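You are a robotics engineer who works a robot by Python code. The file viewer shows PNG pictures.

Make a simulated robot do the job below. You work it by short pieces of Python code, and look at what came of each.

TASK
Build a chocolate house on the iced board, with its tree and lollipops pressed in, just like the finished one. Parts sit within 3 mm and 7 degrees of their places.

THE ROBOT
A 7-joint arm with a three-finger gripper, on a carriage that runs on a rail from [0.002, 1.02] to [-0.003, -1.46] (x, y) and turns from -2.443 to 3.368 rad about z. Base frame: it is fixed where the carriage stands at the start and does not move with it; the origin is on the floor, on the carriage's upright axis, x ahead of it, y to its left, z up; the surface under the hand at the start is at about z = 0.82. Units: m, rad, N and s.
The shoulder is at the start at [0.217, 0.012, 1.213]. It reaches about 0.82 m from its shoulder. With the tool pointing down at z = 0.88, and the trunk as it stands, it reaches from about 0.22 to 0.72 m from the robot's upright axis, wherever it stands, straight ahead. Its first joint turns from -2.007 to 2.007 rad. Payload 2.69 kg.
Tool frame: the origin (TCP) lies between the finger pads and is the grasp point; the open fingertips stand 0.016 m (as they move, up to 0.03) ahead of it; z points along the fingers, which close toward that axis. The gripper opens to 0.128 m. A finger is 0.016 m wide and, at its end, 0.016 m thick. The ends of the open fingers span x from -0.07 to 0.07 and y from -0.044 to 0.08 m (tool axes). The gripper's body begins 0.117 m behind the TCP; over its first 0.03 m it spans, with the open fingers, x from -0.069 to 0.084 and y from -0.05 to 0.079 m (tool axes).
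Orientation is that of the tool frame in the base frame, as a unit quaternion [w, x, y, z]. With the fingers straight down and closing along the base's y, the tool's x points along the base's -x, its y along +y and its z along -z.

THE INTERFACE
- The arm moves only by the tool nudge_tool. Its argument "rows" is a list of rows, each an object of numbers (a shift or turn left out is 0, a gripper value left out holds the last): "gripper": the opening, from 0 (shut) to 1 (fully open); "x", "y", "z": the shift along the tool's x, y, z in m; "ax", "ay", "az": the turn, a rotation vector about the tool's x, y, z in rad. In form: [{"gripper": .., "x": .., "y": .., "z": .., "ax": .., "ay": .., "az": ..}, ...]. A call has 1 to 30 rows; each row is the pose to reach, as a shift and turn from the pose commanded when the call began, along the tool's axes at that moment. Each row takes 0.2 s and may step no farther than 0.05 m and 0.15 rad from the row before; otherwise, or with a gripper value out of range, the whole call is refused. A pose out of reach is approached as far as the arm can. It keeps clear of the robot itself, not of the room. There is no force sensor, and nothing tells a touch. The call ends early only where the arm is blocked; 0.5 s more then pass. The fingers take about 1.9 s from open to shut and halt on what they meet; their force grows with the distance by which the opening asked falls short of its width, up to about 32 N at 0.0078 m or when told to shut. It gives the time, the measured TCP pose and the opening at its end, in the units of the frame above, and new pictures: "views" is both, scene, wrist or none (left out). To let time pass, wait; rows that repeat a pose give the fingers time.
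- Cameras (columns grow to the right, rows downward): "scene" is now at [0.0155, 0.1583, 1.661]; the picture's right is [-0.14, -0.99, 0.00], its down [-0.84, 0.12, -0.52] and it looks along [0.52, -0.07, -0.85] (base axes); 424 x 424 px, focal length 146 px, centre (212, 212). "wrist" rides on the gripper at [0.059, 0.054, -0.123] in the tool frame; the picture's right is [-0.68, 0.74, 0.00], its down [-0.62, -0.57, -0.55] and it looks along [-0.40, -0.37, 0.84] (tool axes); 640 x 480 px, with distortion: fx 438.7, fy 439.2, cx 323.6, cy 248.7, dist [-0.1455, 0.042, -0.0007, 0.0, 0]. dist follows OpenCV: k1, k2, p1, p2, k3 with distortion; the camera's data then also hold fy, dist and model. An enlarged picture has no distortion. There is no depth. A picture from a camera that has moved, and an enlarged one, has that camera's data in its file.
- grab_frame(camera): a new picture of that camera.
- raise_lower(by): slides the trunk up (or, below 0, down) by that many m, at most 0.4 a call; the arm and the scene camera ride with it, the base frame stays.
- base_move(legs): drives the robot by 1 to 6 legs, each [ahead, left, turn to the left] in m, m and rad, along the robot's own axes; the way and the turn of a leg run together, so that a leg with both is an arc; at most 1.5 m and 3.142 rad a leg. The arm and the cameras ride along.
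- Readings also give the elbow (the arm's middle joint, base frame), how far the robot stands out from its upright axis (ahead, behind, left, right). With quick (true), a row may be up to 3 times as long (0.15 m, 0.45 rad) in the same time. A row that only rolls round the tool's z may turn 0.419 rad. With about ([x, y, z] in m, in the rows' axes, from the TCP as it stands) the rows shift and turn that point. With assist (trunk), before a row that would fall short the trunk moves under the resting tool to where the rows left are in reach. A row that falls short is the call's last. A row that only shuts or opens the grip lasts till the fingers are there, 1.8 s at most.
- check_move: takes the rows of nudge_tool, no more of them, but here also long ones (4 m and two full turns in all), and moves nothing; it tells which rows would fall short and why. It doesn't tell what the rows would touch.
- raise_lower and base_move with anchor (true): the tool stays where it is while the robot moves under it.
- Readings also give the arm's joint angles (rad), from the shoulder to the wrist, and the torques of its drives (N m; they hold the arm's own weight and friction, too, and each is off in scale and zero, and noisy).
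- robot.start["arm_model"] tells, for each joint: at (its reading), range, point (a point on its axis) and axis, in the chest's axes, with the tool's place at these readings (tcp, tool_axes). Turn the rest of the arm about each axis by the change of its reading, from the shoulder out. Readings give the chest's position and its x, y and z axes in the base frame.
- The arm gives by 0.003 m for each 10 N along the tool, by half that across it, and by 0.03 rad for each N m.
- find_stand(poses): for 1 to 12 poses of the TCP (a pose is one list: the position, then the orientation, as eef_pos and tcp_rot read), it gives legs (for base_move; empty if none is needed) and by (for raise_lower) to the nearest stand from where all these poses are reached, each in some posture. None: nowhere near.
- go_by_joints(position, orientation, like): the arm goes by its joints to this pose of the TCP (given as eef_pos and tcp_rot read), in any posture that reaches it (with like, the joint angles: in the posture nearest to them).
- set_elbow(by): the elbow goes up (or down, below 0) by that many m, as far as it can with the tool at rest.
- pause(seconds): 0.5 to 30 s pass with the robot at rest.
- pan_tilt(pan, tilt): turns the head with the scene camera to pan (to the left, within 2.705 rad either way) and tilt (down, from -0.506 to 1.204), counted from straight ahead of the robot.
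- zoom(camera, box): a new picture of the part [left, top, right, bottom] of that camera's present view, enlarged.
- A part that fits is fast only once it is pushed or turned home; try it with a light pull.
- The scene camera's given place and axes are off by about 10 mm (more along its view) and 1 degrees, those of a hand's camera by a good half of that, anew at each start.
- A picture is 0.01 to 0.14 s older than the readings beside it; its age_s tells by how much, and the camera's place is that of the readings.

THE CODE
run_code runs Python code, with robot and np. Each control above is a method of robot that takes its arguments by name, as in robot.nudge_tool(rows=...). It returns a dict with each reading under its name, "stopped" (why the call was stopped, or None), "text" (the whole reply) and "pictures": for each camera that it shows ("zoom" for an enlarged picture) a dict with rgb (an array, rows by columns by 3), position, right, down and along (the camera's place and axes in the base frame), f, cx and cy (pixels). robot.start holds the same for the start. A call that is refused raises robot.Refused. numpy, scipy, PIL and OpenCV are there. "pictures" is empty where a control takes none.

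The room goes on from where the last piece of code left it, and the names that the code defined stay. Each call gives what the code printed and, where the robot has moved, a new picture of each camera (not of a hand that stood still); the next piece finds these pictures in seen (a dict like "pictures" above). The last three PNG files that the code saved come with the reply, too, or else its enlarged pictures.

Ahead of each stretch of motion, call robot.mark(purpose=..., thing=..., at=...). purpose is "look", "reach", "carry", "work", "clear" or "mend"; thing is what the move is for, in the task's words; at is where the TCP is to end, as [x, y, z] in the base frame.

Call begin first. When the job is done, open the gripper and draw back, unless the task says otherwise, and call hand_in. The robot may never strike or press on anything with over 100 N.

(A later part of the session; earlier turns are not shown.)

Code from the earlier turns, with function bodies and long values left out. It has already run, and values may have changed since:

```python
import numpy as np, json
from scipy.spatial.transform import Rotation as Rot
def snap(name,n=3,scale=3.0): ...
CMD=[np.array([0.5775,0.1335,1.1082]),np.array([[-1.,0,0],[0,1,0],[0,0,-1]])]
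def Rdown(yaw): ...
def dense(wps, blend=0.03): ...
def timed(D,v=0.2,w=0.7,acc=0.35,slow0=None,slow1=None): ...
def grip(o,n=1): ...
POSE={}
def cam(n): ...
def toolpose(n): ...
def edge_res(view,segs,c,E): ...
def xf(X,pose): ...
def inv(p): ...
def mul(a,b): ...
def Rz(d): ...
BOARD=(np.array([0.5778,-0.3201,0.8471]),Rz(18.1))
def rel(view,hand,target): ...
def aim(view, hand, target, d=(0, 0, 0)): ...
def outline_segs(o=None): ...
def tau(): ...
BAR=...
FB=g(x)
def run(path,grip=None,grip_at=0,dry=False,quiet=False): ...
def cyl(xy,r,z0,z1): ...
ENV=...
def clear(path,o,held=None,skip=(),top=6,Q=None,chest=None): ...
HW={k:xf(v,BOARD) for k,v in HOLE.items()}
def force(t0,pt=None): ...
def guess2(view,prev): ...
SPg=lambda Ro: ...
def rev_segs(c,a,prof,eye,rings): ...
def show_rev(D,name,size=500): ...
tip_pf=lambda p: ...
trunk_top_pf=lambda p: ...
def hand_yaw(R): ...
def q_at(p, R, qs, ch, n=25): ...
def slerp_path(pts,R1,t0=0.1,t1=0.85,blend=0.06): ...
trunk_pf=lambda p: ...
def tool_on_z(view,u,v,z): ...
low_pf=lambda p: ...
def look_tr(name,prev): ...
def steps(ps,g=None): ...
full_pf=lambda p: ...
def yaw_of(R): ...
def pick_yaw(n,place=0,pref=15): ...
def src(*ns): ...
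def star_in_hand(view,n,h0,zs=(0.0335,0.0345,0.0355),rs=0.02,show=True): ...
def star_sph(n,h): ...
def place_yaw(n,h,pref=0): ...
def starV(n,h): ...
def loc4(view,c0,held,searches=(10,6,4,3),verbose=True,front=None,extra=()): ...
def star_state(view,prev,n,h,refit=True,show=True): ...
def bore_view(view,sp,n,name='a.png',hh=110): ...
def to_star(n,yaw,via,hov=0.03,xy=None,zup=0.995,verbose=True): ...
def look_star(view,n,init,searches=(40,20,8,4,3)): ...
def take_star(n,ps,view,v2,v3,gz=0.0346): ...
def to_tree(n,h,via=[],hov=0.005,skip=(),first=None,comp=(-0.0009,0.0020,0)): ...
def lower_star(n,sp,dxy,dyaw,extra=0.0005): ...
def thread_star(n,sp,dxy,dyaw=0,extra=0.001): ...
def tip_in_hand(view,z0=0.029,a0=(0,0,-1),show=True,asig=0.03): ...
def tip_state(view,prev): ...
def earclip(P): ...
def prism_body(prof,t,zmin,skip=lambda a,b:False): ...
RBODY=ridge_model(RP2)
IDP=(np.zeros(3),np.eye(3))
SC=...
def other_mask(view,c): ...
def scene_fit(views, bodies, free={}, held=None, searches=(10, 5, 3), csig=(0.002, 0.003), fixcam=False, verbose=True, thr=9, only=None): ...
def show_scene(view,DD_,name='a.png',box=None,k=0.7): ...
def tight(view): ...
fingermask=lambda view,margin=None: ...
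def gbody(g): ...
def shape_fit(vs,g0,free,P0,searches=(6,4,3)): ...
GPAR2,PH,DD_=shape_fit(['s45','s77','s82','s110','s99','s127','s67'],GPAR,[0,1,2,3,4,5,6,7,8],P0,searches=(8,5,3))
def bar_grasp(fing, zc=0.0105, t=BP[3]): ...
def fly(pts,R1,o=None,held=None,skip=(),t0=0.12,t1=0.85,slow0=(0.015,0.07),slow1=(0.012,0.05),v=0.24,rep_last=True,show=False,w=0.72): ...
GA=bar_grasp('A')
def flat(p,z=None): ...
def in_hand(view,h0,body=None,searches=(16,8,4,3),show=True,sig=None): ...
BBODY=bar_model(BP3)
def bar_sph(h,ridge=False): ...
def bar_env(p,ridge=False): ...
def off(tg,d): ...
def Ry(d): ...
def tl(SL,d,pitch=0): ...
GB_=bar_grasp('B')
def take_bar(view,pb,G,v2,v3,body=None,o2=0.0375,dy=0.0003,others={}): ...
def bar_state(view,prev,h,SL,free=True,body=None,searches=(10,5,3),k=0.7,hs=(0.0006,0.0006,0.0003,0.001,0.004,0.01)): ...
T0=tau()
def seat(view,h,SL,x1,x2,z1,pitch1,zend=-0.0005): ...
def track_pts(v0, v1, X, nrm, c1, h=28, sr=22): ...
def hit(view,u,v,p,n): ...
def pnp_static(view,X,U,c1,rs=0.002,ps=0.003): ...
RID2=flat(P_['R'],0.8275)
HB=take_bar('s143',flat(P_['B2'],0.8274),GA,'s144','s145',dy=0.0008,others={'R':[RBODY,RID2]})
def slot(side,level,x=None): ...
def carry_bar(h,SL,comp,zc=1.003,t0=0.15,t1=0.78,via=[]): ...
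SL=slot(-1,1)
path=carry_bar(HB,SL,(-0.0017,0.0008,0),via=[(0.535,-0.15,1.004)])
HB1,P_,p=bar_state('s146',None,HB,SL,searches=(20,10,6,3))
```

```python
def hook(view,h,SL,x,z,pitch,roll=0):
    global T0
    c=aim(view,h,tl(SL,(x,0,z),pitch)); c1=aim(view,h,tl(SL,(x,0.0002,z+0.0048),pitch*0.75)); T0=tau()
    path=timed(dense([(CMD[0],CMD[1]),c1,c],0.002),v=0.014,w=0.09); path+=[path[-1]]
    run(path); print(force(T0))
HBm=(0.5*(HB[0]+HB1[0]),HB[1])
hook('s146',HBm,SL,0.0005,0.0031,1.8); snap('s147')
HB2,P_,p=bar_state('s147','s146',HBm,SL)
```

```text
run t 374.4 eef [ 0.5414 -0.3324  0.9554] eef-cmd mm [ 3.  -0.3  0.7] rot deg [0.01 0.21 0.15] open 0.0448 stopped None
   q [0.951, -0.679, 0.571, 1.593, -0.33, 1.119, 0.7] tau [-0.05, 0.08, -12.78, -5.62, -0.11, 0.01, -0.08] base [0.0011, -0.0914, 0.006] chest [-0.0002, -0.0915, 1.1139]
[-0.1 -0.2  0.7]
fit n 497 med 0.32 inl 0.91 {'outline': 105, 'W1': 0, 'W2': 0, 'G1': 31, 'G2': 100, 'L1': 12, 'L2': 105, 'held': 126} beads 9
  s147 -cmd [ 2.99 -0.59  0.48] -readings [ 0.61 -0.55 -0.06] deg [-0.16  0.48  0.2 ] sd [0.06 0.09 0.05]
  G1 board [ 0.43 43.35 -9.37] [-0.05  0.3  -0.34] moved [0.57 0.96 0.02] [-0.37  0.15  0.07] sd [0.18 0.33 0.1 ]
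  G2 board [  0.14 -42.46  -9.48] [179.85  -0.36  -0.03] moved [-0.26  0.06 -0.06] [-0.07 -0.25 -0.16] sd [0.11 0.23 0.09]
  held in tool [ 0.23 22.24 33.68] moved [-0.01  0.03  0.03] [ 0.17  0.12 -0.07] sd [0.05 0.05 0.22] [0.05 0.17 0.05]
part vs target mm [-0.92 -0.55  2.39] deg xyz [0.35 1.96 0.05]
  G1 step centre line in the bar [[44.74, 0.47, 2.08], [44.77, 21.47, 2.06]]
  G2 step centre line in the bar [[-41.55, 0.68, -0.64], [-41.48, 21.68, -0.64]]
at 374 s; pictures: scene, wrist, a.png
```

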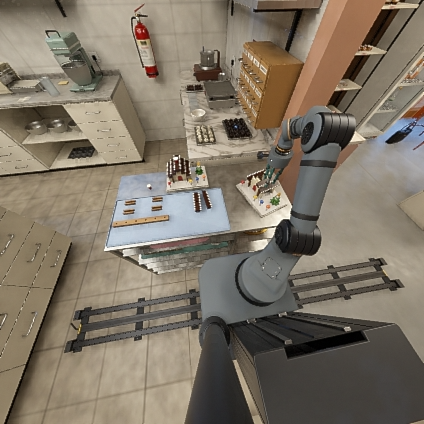

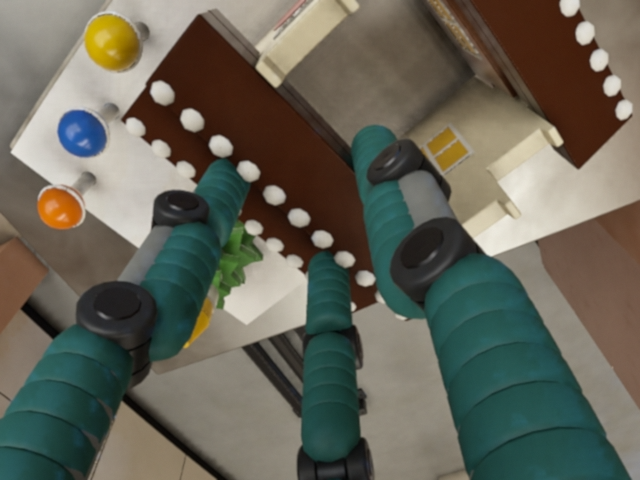

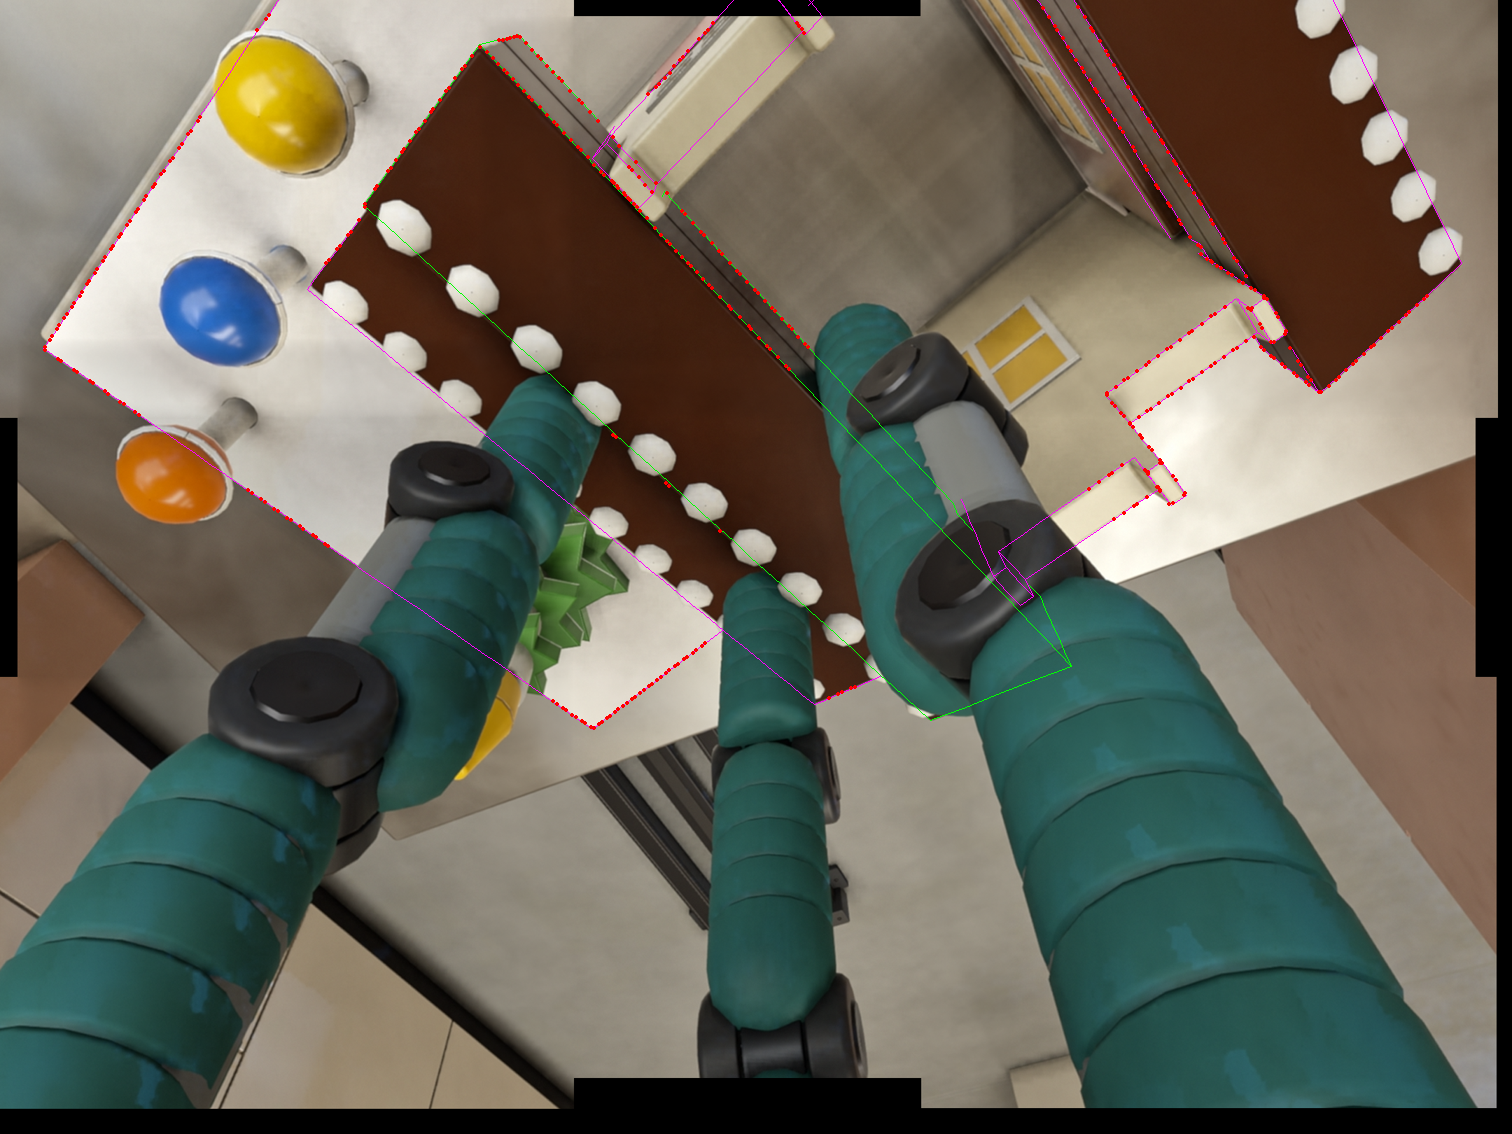

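```python
def lean(p,deg): return mul(p,(np.zeros(3),Rot.from_euler('x',deg,degrees=True).as_matrix()))
def gable_scan(view,h,SL,body=None,leans=(-1.0,-0.5,0,0.5,1.0),gs=('G1','G2')):
    bod={k:list(v) for k,v in SC.items()}; c=cam(view); pw=mul(toolpose(view),h); out={}
    for g in gs:
        best=None
        for d in leans:
            bod[g][1]=lean(SC[g][1],d)
            P_,_,DD_=scene_fit({view:c},bod,free={g:[0.0003,0.0003,0.0001,0.004,0.002,0.004]},held=[body or BBODY,h,[1e-5]*6],fixcam=True,searches=(5,3),verbose=False,only=(g,))
            v,k,sg,E=DD_[0]; sc=(np.abs(edge_res(v,sg,c,E))<1.2).sum() if len(E) else 0
            if best is None or sc>best[0]: best=(sc,P_[g],d)
        bod[g][1]=out[g]=best[1]; s=mul(inv(best[1]),SL)[0]; pts=[xf([s[0]+(np.sign(s[0]) if body is None else 1)*dx,0,s[2]+0.0036],best[1]) for dx in((0,0.021) if body is None else (-0.011,0.011))]
        print(g,'score',best[0],'top y',round(xf(xf([0,0,0.105],best[1]),inv(BOARD))[1]*1e3,2),'in the bar',np.round(xf(np.array(pts),inv(pw))*1e3,2).tolist())
    return out
G_=gable_scan('s147',HB2,SL)
```

```text
G1 score 43 top y 41.6 in the bar [[42.52, 0.73, 3.01], [42.43, 21.73, 2.91]]
G2 score 72 top y -42.49 in the bar [[-41.55, 0.63, -0.26], [-41.51, 21.63, -0.3]]
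at 374 s; pictures: none, as the robot has not moved
```

```python
seat('s147',HB2,SL,-0.0007,-0.0004,0.0017,1.2,zend=0.0); snap('s148')
P_,HB3,DD_=scene_fit({'s148':guess2('s148','s147')},SC,held=[BBODY,HBm,[0.0006,0.0006,0.0003,0.001,0.004,0.01]],searches=(12,6,3),only=('outline','L1','L2','W1','W2','held')); show_scene('s148',DD_,k=0.7)
rel('s148',HB3,SL); G_=gable_scan('s148',HB3,SL)
```

```text
run t 375.2 eef [ 0.5415 -0.3312  0.9541] eef-cmd mm [3.6 1.7 1.9] rot deg [-0.27  0.12  0.47] open 0.0448 stopped None
   q [0.955, -0.663, 0.588, 1.573, -0.3, 1.141, 0.651] tau [1.13, 0.1, -12.65, -5.3, 0.05, -0.03, -0.04] base [0.0011, -0.0914, 0.006] chest [-0.0002, -0.0917, 1.1139]
[ 0.4 -0.1  1. ]
fit n 362 med 0.28 inl 0.93 {'outline': 105, 'W1': 0, 'W2': 0, 'L1': 11, 'L2': 110, 'held': 118} beads 9
  s148 -cmd [ 3.59 -0.22  0.88] -readings [ 1.15 -1.64 -0.64] deg [-0.31  0.63  0.22] sd [0.04 0.05 0.05]
  held in tool [ 0.23 22.23 33.64] moved [-0.01  0.03  0.07] [ 0.17  0.12 -0.07] sd [0.05 0.05 0.22] [0.05 0.17 0.05]
part vs target mm [-0.29 -0.57  0.36] deg xyz [0.19 0.1  0.01]
G1 score 48 top y 41.88 in the bar [[42.21, 0.61, 3.44], [42.2, 21.61, 3.4]]
G2 score 52 top y -42.52 in the bar [[-42.15, 0.69, 3.07], [-42.1, 21.69, 3.03]]
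at 375 s; pictures: scene, wrist, a.png
```

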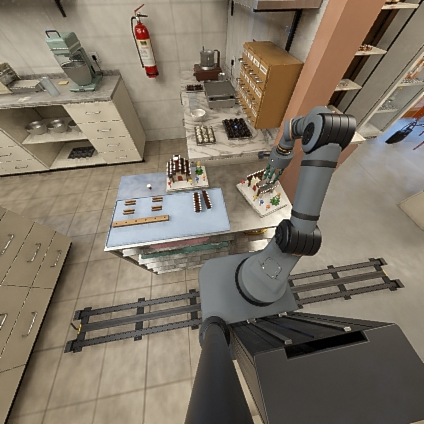

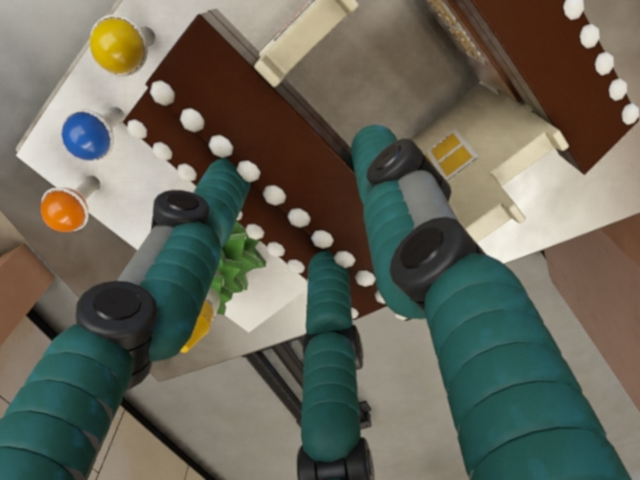

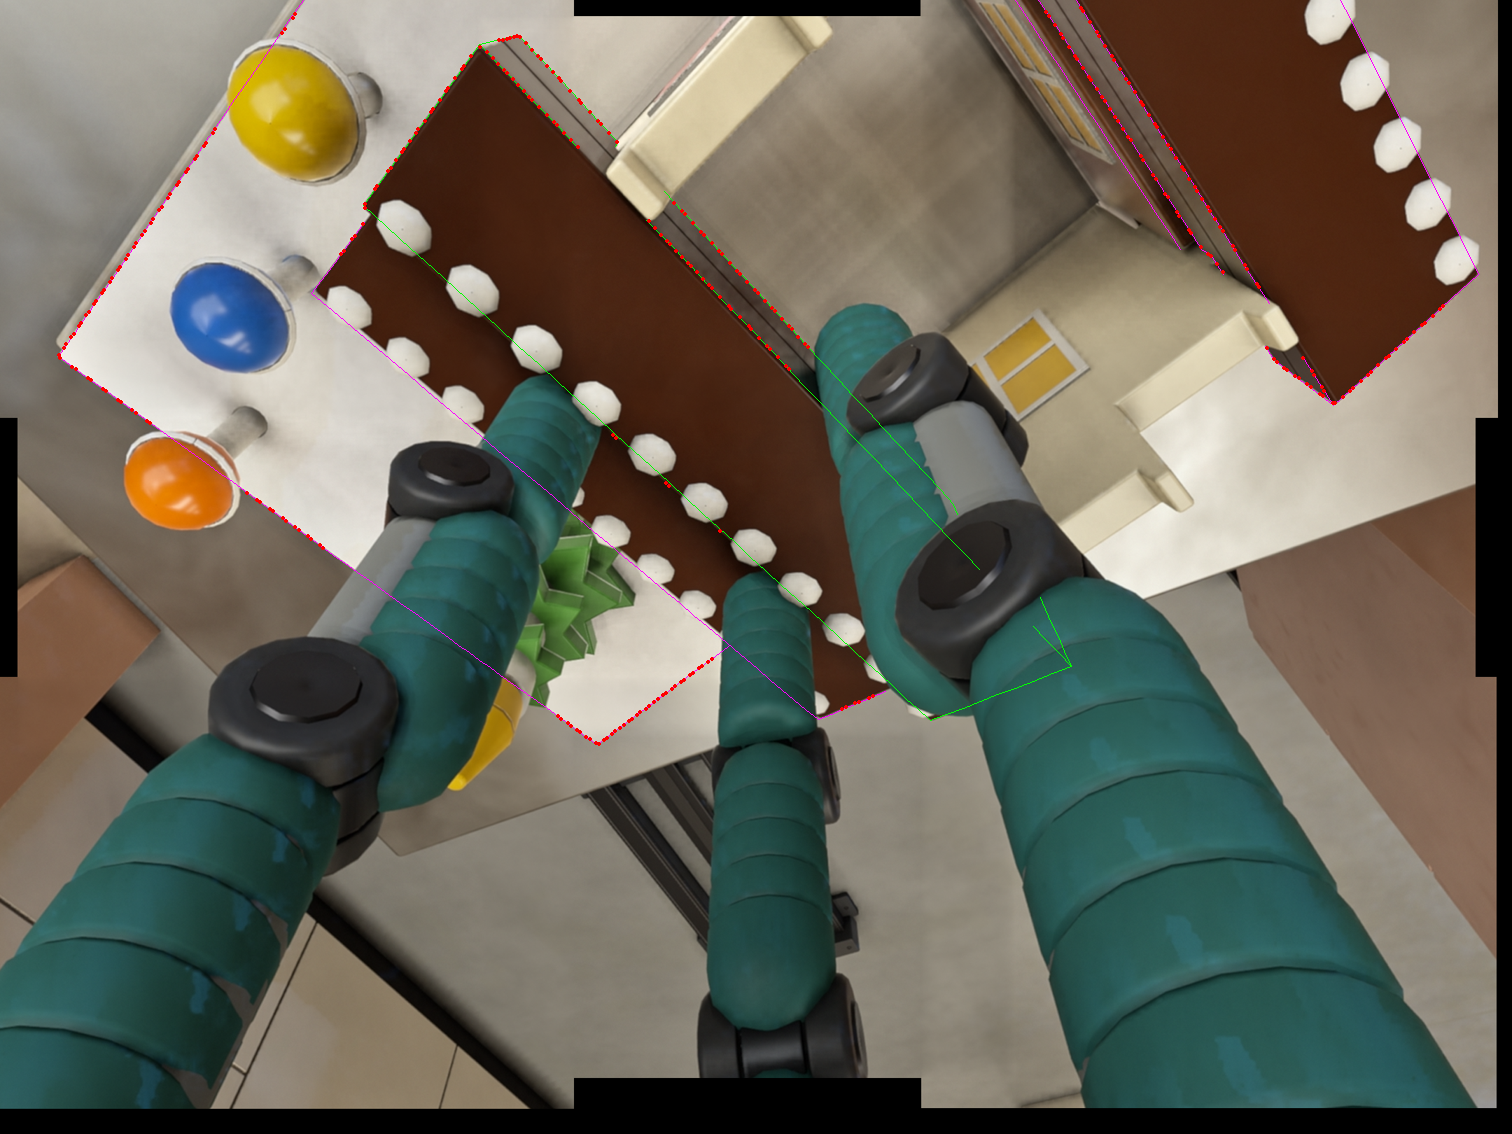

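```python
robot.mark(purpose='clear',thing='first upper roof bar',at=[float(CMD[0][0]),float(CMD[0][1]),1.01])
pw=mul(toolpose('s148'),HB3); grip(0.055); snap('s149')
SC['U1']=[BBODY,pw]
P_,_,DD_=scene_fit({'s149':guess2('s149','s148')},SC,free={'U1':[0.001,0.001,0.001,0.003,0.01,0.01]},searches=(12,6,3),only=('outline','L1','L2','U1')); show_scene('s149',DD_,k=0.6)
SC['U1'][1]=P_['U1']; ENV['U1']=bar_env(P_['U1']); G_=gable_scan('s149',mul(inv(toolpose('s149')),P_['U1']),SL)
g3=mul(BAR['B3'],GB_); Rg=Rdown(yaw_of(g3[1]@Rdown(0).T)); ph=np.r_[g3[0][:2],0.892]
path=fly([(*np.r_[CMD[0][:2],1.012],0.03),(*np.r_[ph[:2],0.97],0.06),ph],Rg,show=True,rep_last=False,t0=0.18); clear([g3],0.0545)
```

```text
grip t 376.0 eef [ 0.5414 -0.3312  0.9542] eef-cmd mm [3.5 1.7 2. ] rot deg [-0.02  0.08  0.38] open 0.055 stopped None
   q [0.956, -0.663, 0.586, 1.573, -0.3, 1.14, 0.651] tau [0.4, 0.27, -12.61, -5.19, 0.02, -0.01, -0.03] base [0.0011, -0.0914, 0.006] chest [-0.0004, -0.0916, 1.1139]
fit n 394 med 0.2 inl 0.9 {'outline': 100, 'L1': 13, 'L2': 108, 'U1': 145} beads 14
  s149 -cmd [ 3.5  -0.33  1.11] -readings [ 1.15 -1.78 -0.55] deg [-0.25  0.55  0.21] sd [0.05 0.06 0.05]
  U1 board [-16.    -0.25  72.17] [90.02 -0.09  0.75] moved [ 0.04 -0.13 -0.59] [ 0.56 -0.19  0.01] sd [0.05 0.04 0.11]
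G1 score 49 top y 41.94 in the bar [[42.23, 0.8, 3.88], [42.2, 21.8, 3.64]]
G2 score 40 top y -42.62 in the bar [[-42.28, 0.74, 3.69], [-42.28, 21.74, 3.43]]
17 rows; every row is in reach | my ik err 0.0 end q [ 0.47 -0.93  0.67  1.71 -0.23  0.88  2.19] min|q6| 0.88 margin 0.73 max step [0.06 0.05 0.07 0.05 0.04 0.11 0.15]
  clear: hand-U1 1 (row 0, z18), hand-L1 7 (row 0, z23), hand-g1_1 12 (row 0, z23), hand-g-1_1 13 (row 0, z23), hand-B3 14 (row 16, z23), hand-R 16 (row 16, z23), hand-fin 19 (row 16, z-128), hand-g1_0 22 (row 0, z23)
[[538, -333, 960], [538, -333, 975], [538, -327, 1002], [540, -290, 1007], [541, -257, 1003], [542, -226, 999], [543, -197, 995], [544, -168, 992], [545, -140, 988], [546, -110, 985], [547, -79, 981], [549, -45, 977], [550, -9, 966], [551, 11, 935], [551, 12, 910], [551, 12, 899], [551, 12, 892]]
  clear: hand-B3 2 (row 0, z23), hand-fin 2 (row 0, z-128), hand-tray 2 (row 0, z23), hand-R 6 (row 0, z23), hand-table 7 (row 0, z23), hand-rimx 41 (row 0, z23)
at 376 s; pictures: scene, wrist, a.png
```

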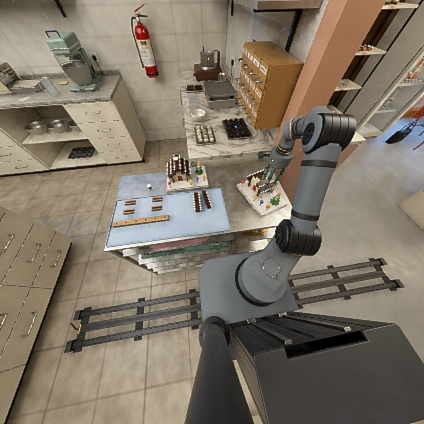

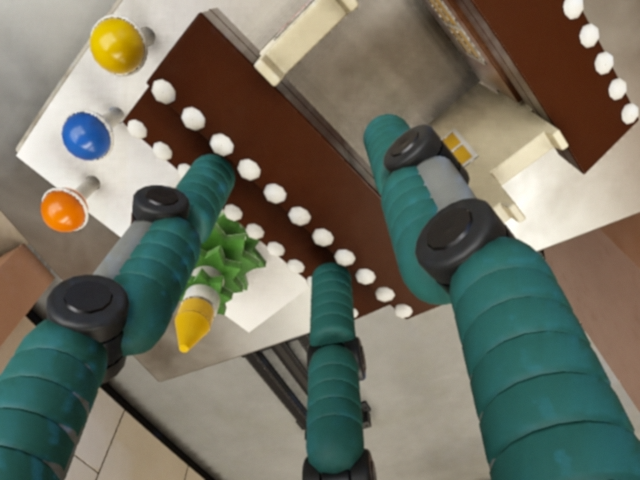

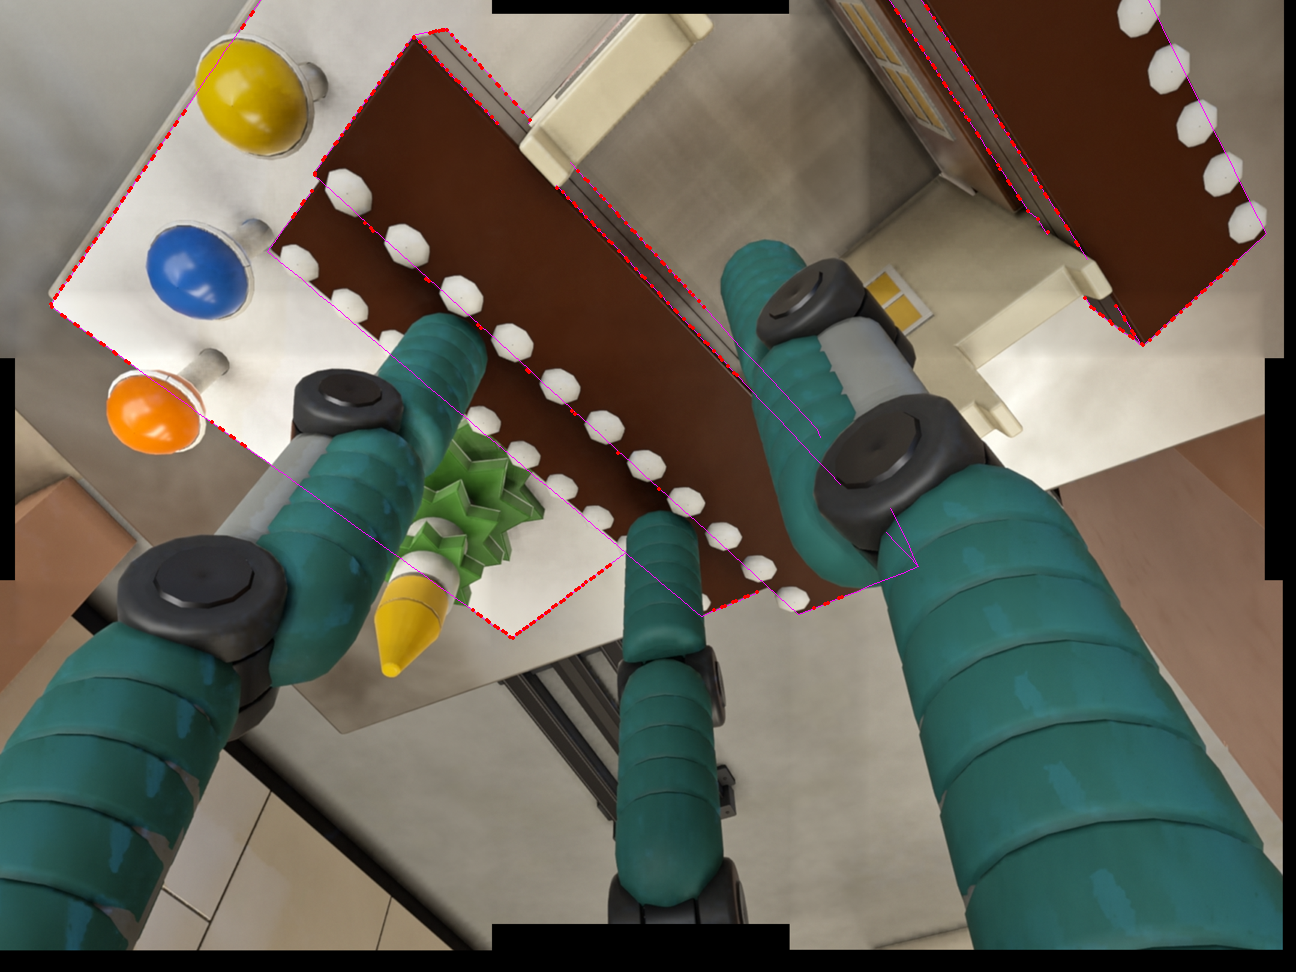

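```python
print(FB[0],yaw_of(FB[1]),ENV['fin'][:3])
fb=lambda c,h:('b',xf(np.array(c,float),FB),np.array(h,float),FB[1])
ENV.pop('fin'); ENV['f_low']=fb((0,0,0.04),(0.076,0.068,0.04)); ENV['f_mid']=fb((0,0,0.05),(0.049,0.068,0.05)); ENV['f_top']=fb((0,0,0.06),(0.022,0.068,0.061)); ENV['f_chim']=fb((0,0,0.07),(0.012,0.012,0.07))
for k,P in HW.items():
    q=xf(xf(P,inv(BOARD)),FB); ENV['f_'+k]=cyl(q,0.031 if k=='tree' else 0.013,q[2],q[2]+(0.09 if k=='tree' else 0.047)); print(k,np.round(q,3))
O_=xf(outline_segs().reshape(-1,3),IDP); lo,hi=O_.min(0),O_.max(0); ENV['f_board']=fb((*((lo+hi)/2)[:2],-0.012),(*((hi-lo)/2+0.01)[:2],0.012))
clear([g3],0.0545,top=10); clear(path,0.0545,top=10)
```

```text
[0.764  0.1691 0.8469] 89.8583537579717 ('b', array([0.75, 0.13, 0.9 ]), array([0.1  , 0.135, 0.086]))
yellow [0.673 0.104 0.847]
red [0.674 0.234 0.847]
tree [0.776 0.041 0.847]
blue [0.685 0.061 0.847]
orange [0.697 0.018 0.847]
  clear: hand-B3 2 (row 0, z23), hand-tray 2 (row 0, z23), hand-R 6 (row 0, z23), hand-table 7 (row 0, z23), hand-rimx 41 (row 0, z23), hand-f_board 50 (row 0, z-13), hand-rim-y 56 (row 0, z23), hand-f_low 83 (row 0, z-128), hand-f_blue 84 (row 0, z-128), hand-f_orange 85 (row 0, z-34)
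  clear: hand-U1 1 (row 0, z18), hand-L1 7 (row 0, z23), hand-g1_1 12 (row 0, z23), hand-g-1_1 13 (row 0, z23), hand-B3 14 (row 16, z23), hand-R 16 (row 16, z23), hand-g1_0 22 (row 0, z23), hand-g-1_0 22 (row 0, z23), hand-g1_2 29 (row 3, z23), hand-g-1_2 31 (row 0, z12)
at 376 s; pictures: none, as the robot has not moved
```

```python
robot.mark(purpose='reach',thing='second upper roof bar',at=[float(x) for x in g3[0]])
run(path); snap('s150')
tb={'B3':[BBODY,BAR['B3']],'R':[RBODY,RID2]}
P_,_,DD_=scene_fit({'s150':cam('s150')},tb,free={k:[0.004,0.004,0.0005,0.0003,0.002,0.05] for k in tb},fixcam=True,searches=(18,9,4,3)); POSE.pop('s150')
for k in tb: print(k,np.round(P_[k][0]*1e3,2),round(yaw_of(P_[k][1]),2))
show_scene('s150',DD_,k=0.6)
```

```text
run t 379.8 eef [0.5516 0.0134 0.8917] eef-cmd mm [ 0.8  1.8 -0.3] rot deg [0.19 0.13 0.35] open 0.055 stopped None
   q [0.452, -0.904, 0.663, 1.724, -0.225, 0.878, 2.175] tau [0.92, -0.22, -13.01, -4.37, 0.07, -0.12, -0.06] base [0.0011, -0.0914, 0.006] chest [-0.0004, -0.0916, 1.1138]
fit n 186 med 0.24 inl 0.87 {'B3': 113, 'R': 27} beads 23
  B3 board [ 83.14 348.18 -19.56] [169.62   0.14   0.  ] moved [-2.14 -2.07 -0.19] [ 0.    0.14 -0.15] sd [0.05 0.02 0.13]
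  R board [ 85.96 395.78 -18.39] [-18.4   -0.05   0.  ] moved [2.04 2.02 0.88] [ 0.   -0.05 -0.15] sd [0.1  0.05 0.18]
B3 [549.68  36.15 827.21] -172.42
R [537.68  82.3  828.38] -0.44
at 380 s; pictures: scene, wrist, a.png
```

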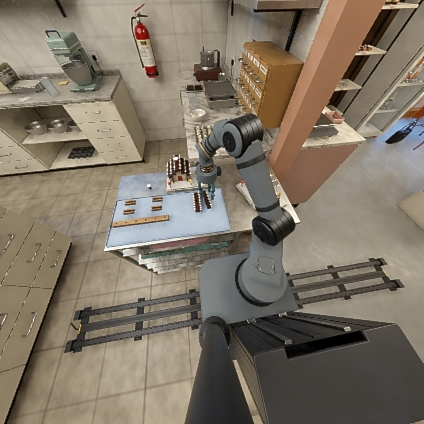

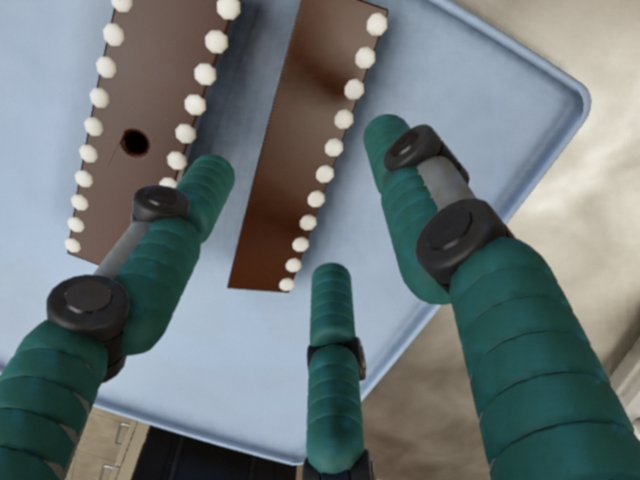

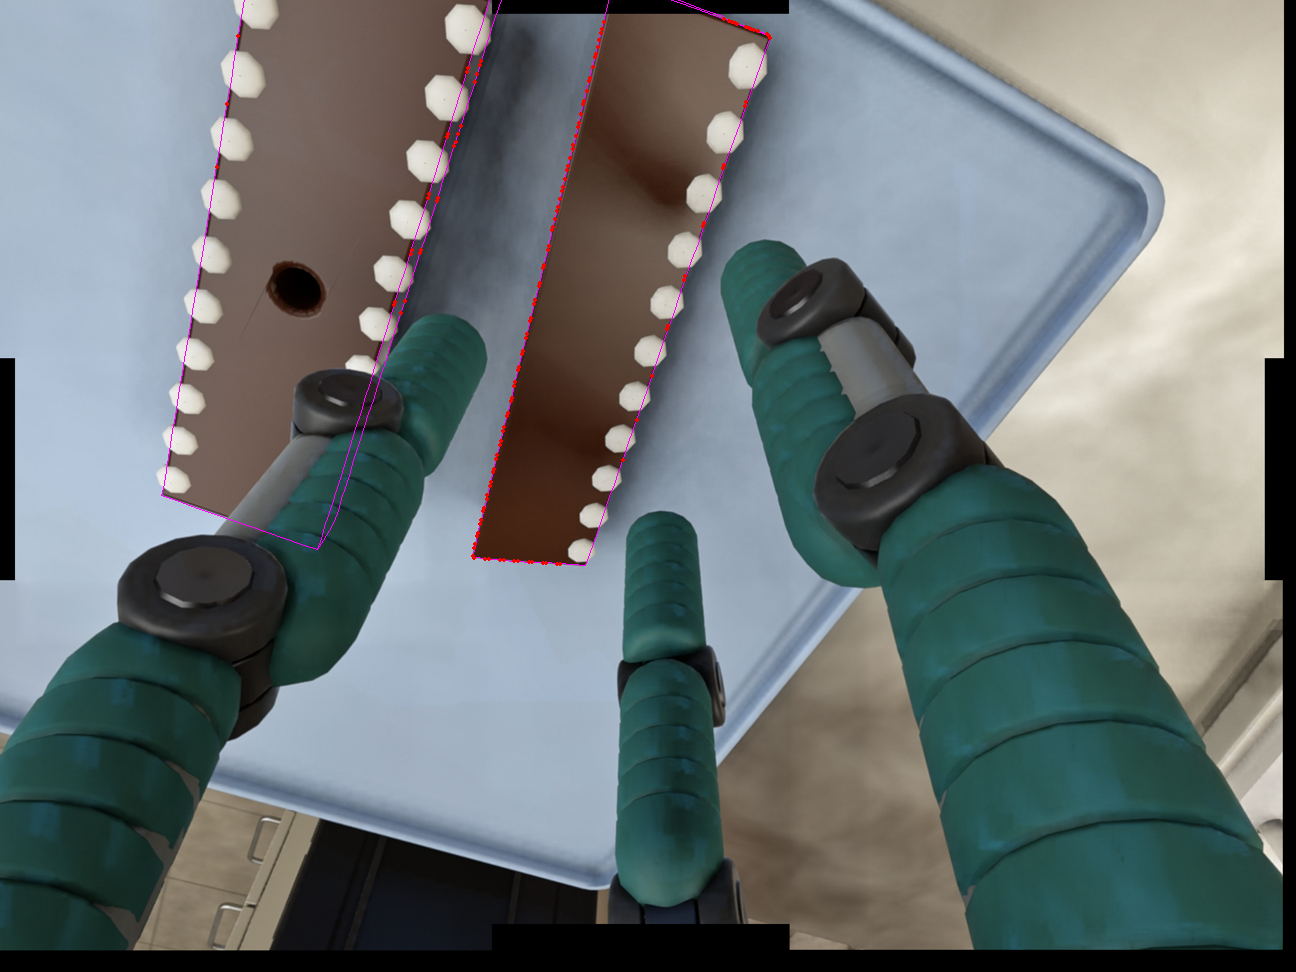

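```python
RID3=flat(P_['R'],0.8275)
HB=take_bar('s150',flat(P_['B3'],0.8273),GB_,'s151','s152',dy=0.0005,others={'R':[RBODY,RID3]})
ENV.pop('B3',None); SL=slot(1,1); path=carry_bar(HB,SL,(-0.0017,0.0,0),t0=0.2,t1=0.8,via=[(0.59,-0.13,1.004)])
```

```text
run t 381.3 eef [0.5516 0.0117 0.8614] eef-cmd mm [-0.3  0.5  1.5] rot deg [0.4  0.28 0.34] open 0.055 stopped None
   q [0.459, -0.909, 0.738, 1.735, -0.195, 0.777, 2.21] tau [0.55, 0.18, -12.51, -4.23, 0.03, -0.1, -0.02] base [0.0011, -0.0914, 0.006] chest [-0.0005, -0.0916, 1.1138]
[-0.3  0.4  1.3]
tool in bar [-0.13 23.1  34.27] wanted [ 0.  22.4 33.1] deg [-0.21 -0.26  0.01]
grip t 382.5 eef [0.5517 0.0119 0.8612] eef-cmd mm [-0.2  0.7  1.3] rot deg [-0.17  0.31  0.34] open 0.0441 stopped None
   q [0.454, -0.908, 0.74, 1.731, -0.209, 0.785, 2.22] tau [0.45, 0.25, -12.88, -4.13, -0.06, -0.08, -0.04] base [0.0011, -0.0914, 0.006] chest [-0.0005, -0.0916, 1.1138]
[ 0.2  0.3 -1.1]
fit n 142 med 0.15 inl 0.87 {'held': 130} beads 6
  held in tool [ 19.36 -11.29  34.22] moved [-0.03 -0.01  0.05] [0.01 0.27 0.08] sd [0.04 0.03 0.13] [0.06 0.1  0.02]
tool in bar [-0.23 22.41 34.22] [-0.01 -0.27 -0.08]
27 rows; every row is in reach | my ik err 0.0 end q [ 0.75 -0.51  0.76  1.18 -0.41  1.42 -0.43] min|q6| 0.79 margin 0.78 max step [0.02 0.07 0.07 0.09 0.04 0.12 0.15]
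  clear: held-g1_2 2 (row 25, z29), held-g-1_2 2 (row 25, z29), held-g1_1 3 (row 25, z29), held-g-1_1 3 (row 25, z29), held-tray 4 (row 0, z29), hand-tray 8 (row 0, z23), held-table 9 (row 0, z29), hand-R 12 (row 0, z18)
[[552, 11, 866], [552, 11, 878], [552, 11, 903], [553, 9, 938], [556, -4, 962], [560, -19, 974], [564, -35, 981], [568, -50, 985], [572, -65, 988], [576, -79, 992], [580, -93, 995], [583, -107, 997], [587, -121, 1000], [590, -135, 1001], [593, -150, 1003], [596, -165, 1004], [599, -181, 1005], [601, -197, 1005], [604, -215, 1005], [608, -234, 1006], [612, -260, 1006], [617, -291, 1006], [618, -307, 988], [617, -307, 977], [616, -307, 971], [616, -308, 965], [616, -308, 965]]
at 383 s; pictures: scene, wrist, a.png
```

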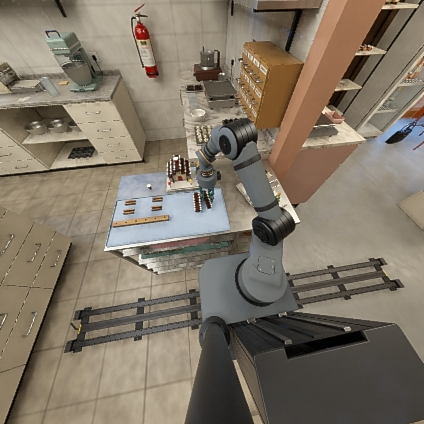

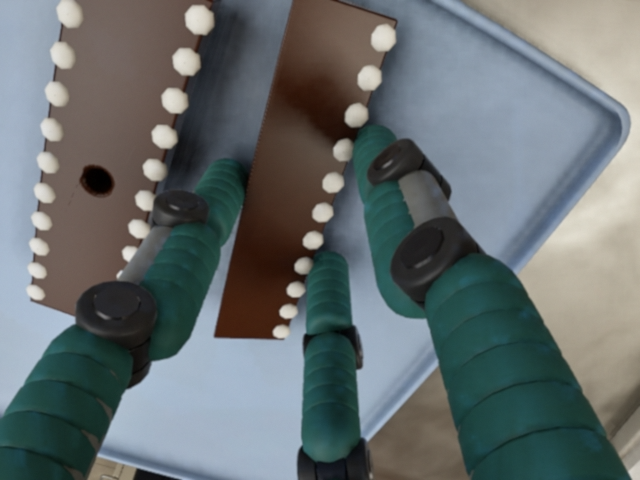

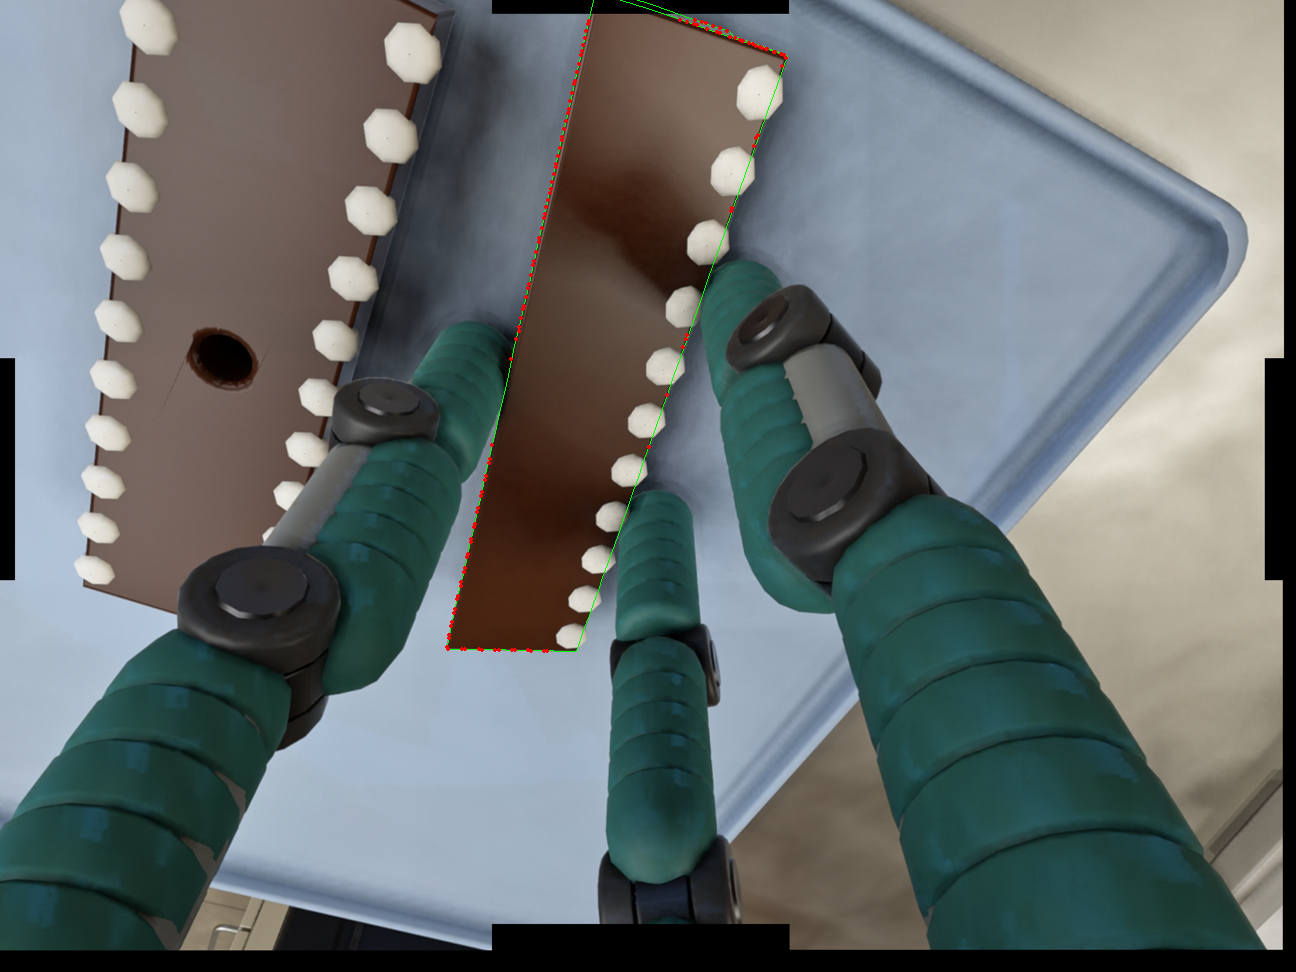

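```python
robot.mark(purpose='carry',thing='second upper roof bar',at=[float(x) for x in mul(SL,inv(HB))[0]])
run(path); snap('s153')
for g,s in(('G1',0.0422),('G2',-0.0425)):
    p=mul(inv(BOARD),PH[g]); SC[g][1]=mul(BOARD,(np.r_[0.0001,s,p[0][2]],p[1]))
HB1,P_,p=bar_state('s153',None,HB,SL,searches=(20,10,6,3))
```

```text
run t 388.2 eef [ 0.6182 -0.3076  0.9659] eef-cmd mm [2.4 0.  0.5] rot deg [-0.19  0.12 -0.17] open 0.0434 stopped None
   q [0.735, -0.487, 0.763, 1.178, -0.412, 1.417, -0.431] tau [0.21, 0.27, -14.77, -5.68, 0.03, 0.02, -0.05] base [0.0011, -0.0914, 0.006] chest [-0.0003, -0.0916, 1.1137]
fit n 422 med 0.56 inl 0.75 {'outline': 29, 'W1': 0, 'W2': 0, 'G1': 122, 'G2': 1, 'L1': 6, 'L2': 42, 'U1': 62, 'held': 126} beads 17
  s153 -cmd [ 4.38 -0.76 -0.67] -readings [ 2.1  -0.79 -1.69] deg [ 0.1   0.69 -0.12] sd [0.06 0.05 0.08]
  G1 board [ 0.25 42.21 -9.47] [0.29 0.38 0.32] moved [ 0.15  0.01 -0.08] [0.28 0.23 0.41] sd [0.15 0.25 0.09]
  G2 board [  0.1  -42.19  -9.43] [-179.97   -0.11    0.13] moved [ 0.   -0.31 -0.01] [ 0.1  -0.    0.02] sd [0.3  0.31 0.1 ]
  held in tool [ 19.42 -11.08  33.79] moved [-0.21  0.05  0.43] [ 0.02  0.3  -0.12] sd [0.05 0.03 0.15] [0.06 0.14 0.02]
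part vs target mm [ 1.11  4.49 12.01] deg xyz [-0.61  0.6  -0.24]
  G1 step centre line in the bar [[-42.81, -4.76, -9.08], [-43.01, 16.23, -8.99]]
  G2 step centre line in the bar [[40.98, -4.19, -8.33], [40.87, 16.8, -8.14]]
at 388 s; pictures: scene, wrist, a.png
```

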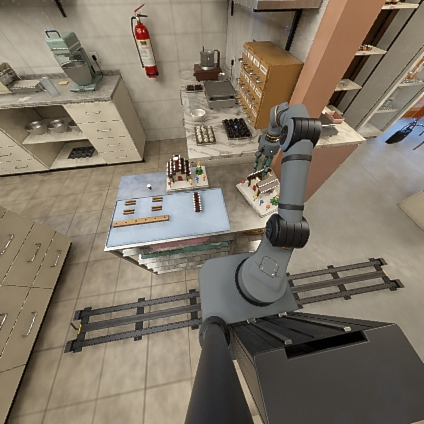

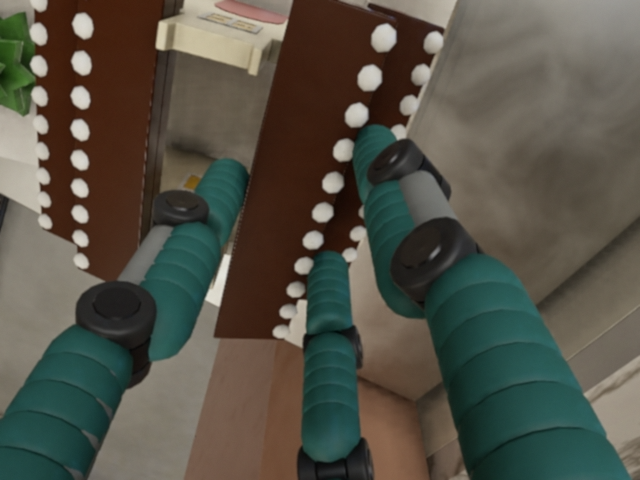

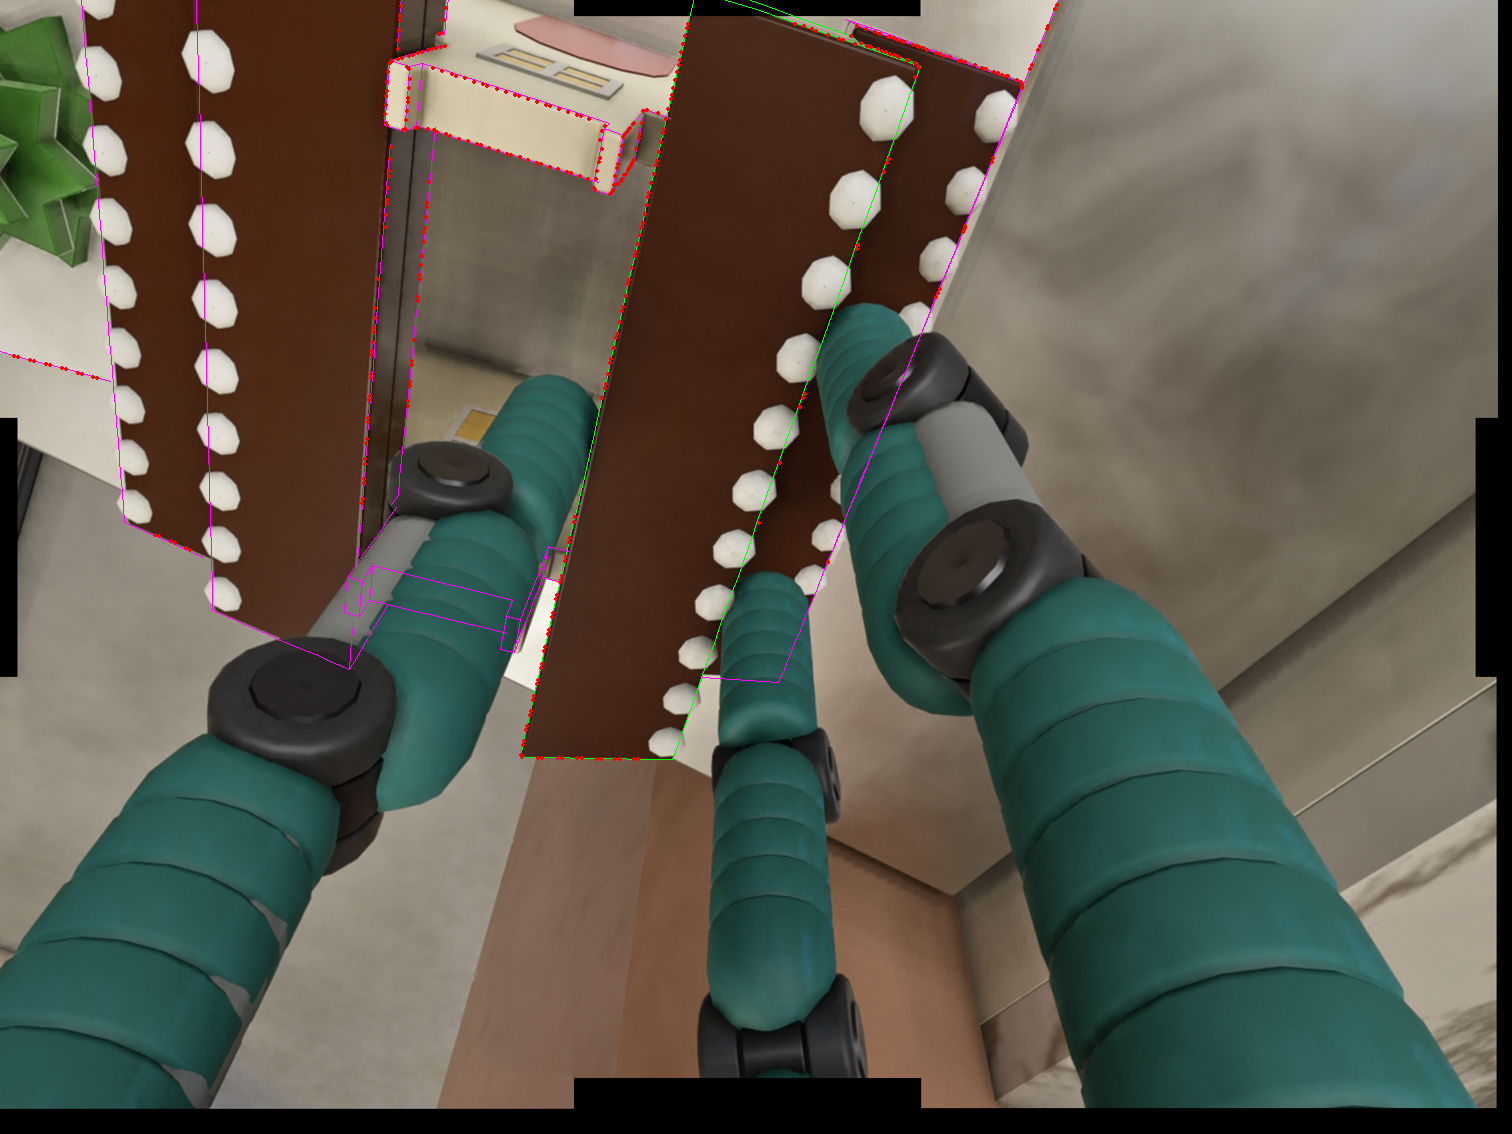

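```python
BF=[0.0004,0.0004,0.0004,0.003,0.002,0.002]; GF_=[0.0003,0.0004,0.0001,0.004,0.001,0.003]
keep=POSE.pop('s153'); c0=cam('s153'); POSE['s153']=keep
for cs in((0.001,0.0012),(0.0007,0.0005)):
    P_,h1,DD_=scene_fit({'s153':keep},SC,free={'L1':BF,'L2':BF,'U1':BF,'G1':GF_},held=[BBODY,HB,[0.0003,0.0003,0.0002,0.001,0.002,0.004]],searches=(5,3,3),csig=cs)
    rel('s153',h1,SL); pw=mul(toolpose('s153'),h1)
    s=mul(inv(P_['G1']),SL)[0]; print('G1',np.round(xf(np.array([xf([s[0]+np.sign(s[0])*dx,0,s[2]+0.0036],P_['G1']) for dx in(0,0.021)]),inv(pw))*1e3,2).tolist())
show_scene('s153',DD_,box=(400,0,1600,700),k=1.25)
```

```text
fit n 369 med 0.22 inl 0.91 {'outline': 27, 'W1': 0, 'W2': 0, 'G1': 72, 'G2': 1, 'L1': 5, 'L2': 32, 'U1': 72, 'held': 126} beads 17
  s153 -cmd [ 3.37 -0.81 -0.52] -readings [ 1.1  -0.83 -1.54] deg [-0.19  0.18 -0.25] sd [0.15 0.19 0.24]
  L1 board [-43.62   0.46  52.34] [89.78 -0.17  0.62] moved [ 0.3   0.02 -0.09] [-0.01  0.04 -0.06] sd [0.17 0.2  0.27]
  L2 board [43.39 -0.09 51.65] [-89.89  -0.24   0.05] moved [ 0.1  -0.33 -0.1 ] [-0.    0.05  0.09] sd [0.18 0.15 0.39]
  U1 board [-16.56   0.06  72.36] [90.13 -0.14 -0.13] moved [0.31 0.56 0.18] [-0.89 -0.05  0.11] sd [0.17 0.15 0.25]
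  G1 board [-0.   42.14 -9.39] [0.03 0.16 0.09] moved [-0.1  -0.06  0.  ] [0.06 0.01 0.15] sd [0.15 0.26 0.1 ]
  held in tool [ 19.41 -11.12  33.98] moved [-0.17  0.04  0.24] [ 0.02  0.12 -0.11] sd [0.04 0.03 0.1 ] [0.06 0.09 0.02]
part vs target mm [ 1.1   3.75 11.81] deg xyz [-0.21 -0.01 -0.35]
G1 [[-43.09, -4.0, -8.16], [-43.23, 17.0, -8.14]]
fit n 376 med 0.2 inl 0.91 {'outline': 26, 'W1': 0, 'W2': 0, 'G1': 76, 'G2': 6, 'L1': 5, 'L2': 32, 'U1': 71, 'held': 126} beads 17
  s153 -cmd [ 3.21 -0.85 -0.39] -readings [ 0.93 -0.88 -1.41] deg [-0.15  0.11 -0.2 ] sd [0.07 0.14 0.14]
  L1 board [-43.71   0.44  52.35] [89.81 -0.19  0.61] moved [ 0.28  0.1  -0.09] [-0.01  0.02 -0.04] sd [0.15 0.15 0.24]
  L2 board [43.33 -0.06 51.63] [-89.88  -0.23   0.05] moved [ 0.07 -0.4  -0.12] [-0.    0.05  0.11] sd [0.14 0.14 0.39]
  U1 board [-16.68   0.04  72.4 ] [90.16 -0.15 -0.19] moved [0.29 0.68 0.22] [-0.94 -0.06  0.14] sd [0.14 0.09 0.21]
  G1 board [-0.14 42.14 -9.39] [0.06 0.14 0.11] moved [-0.24 -0.06 -0.  ] [ 0.07 -0.01  0.17] sd [0.11 0.24 0.09]
  held in tool [ 19.41 -11.12  33.98] moved [-0.17  0.04  0.24] [ 0.02  0.12 -0.11] sd [0.04 0.03 0.1 ] [0.06 0.09 0.02]
part vs target mm [ 1.09  3.62 11.91] deg xyz [-0.13  0.01 -0.31]
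G1 [[-43.06, -3.87, -8.25], [-43.2, 17.13, -8.25]]
at 388 s; pictures: a.png
```

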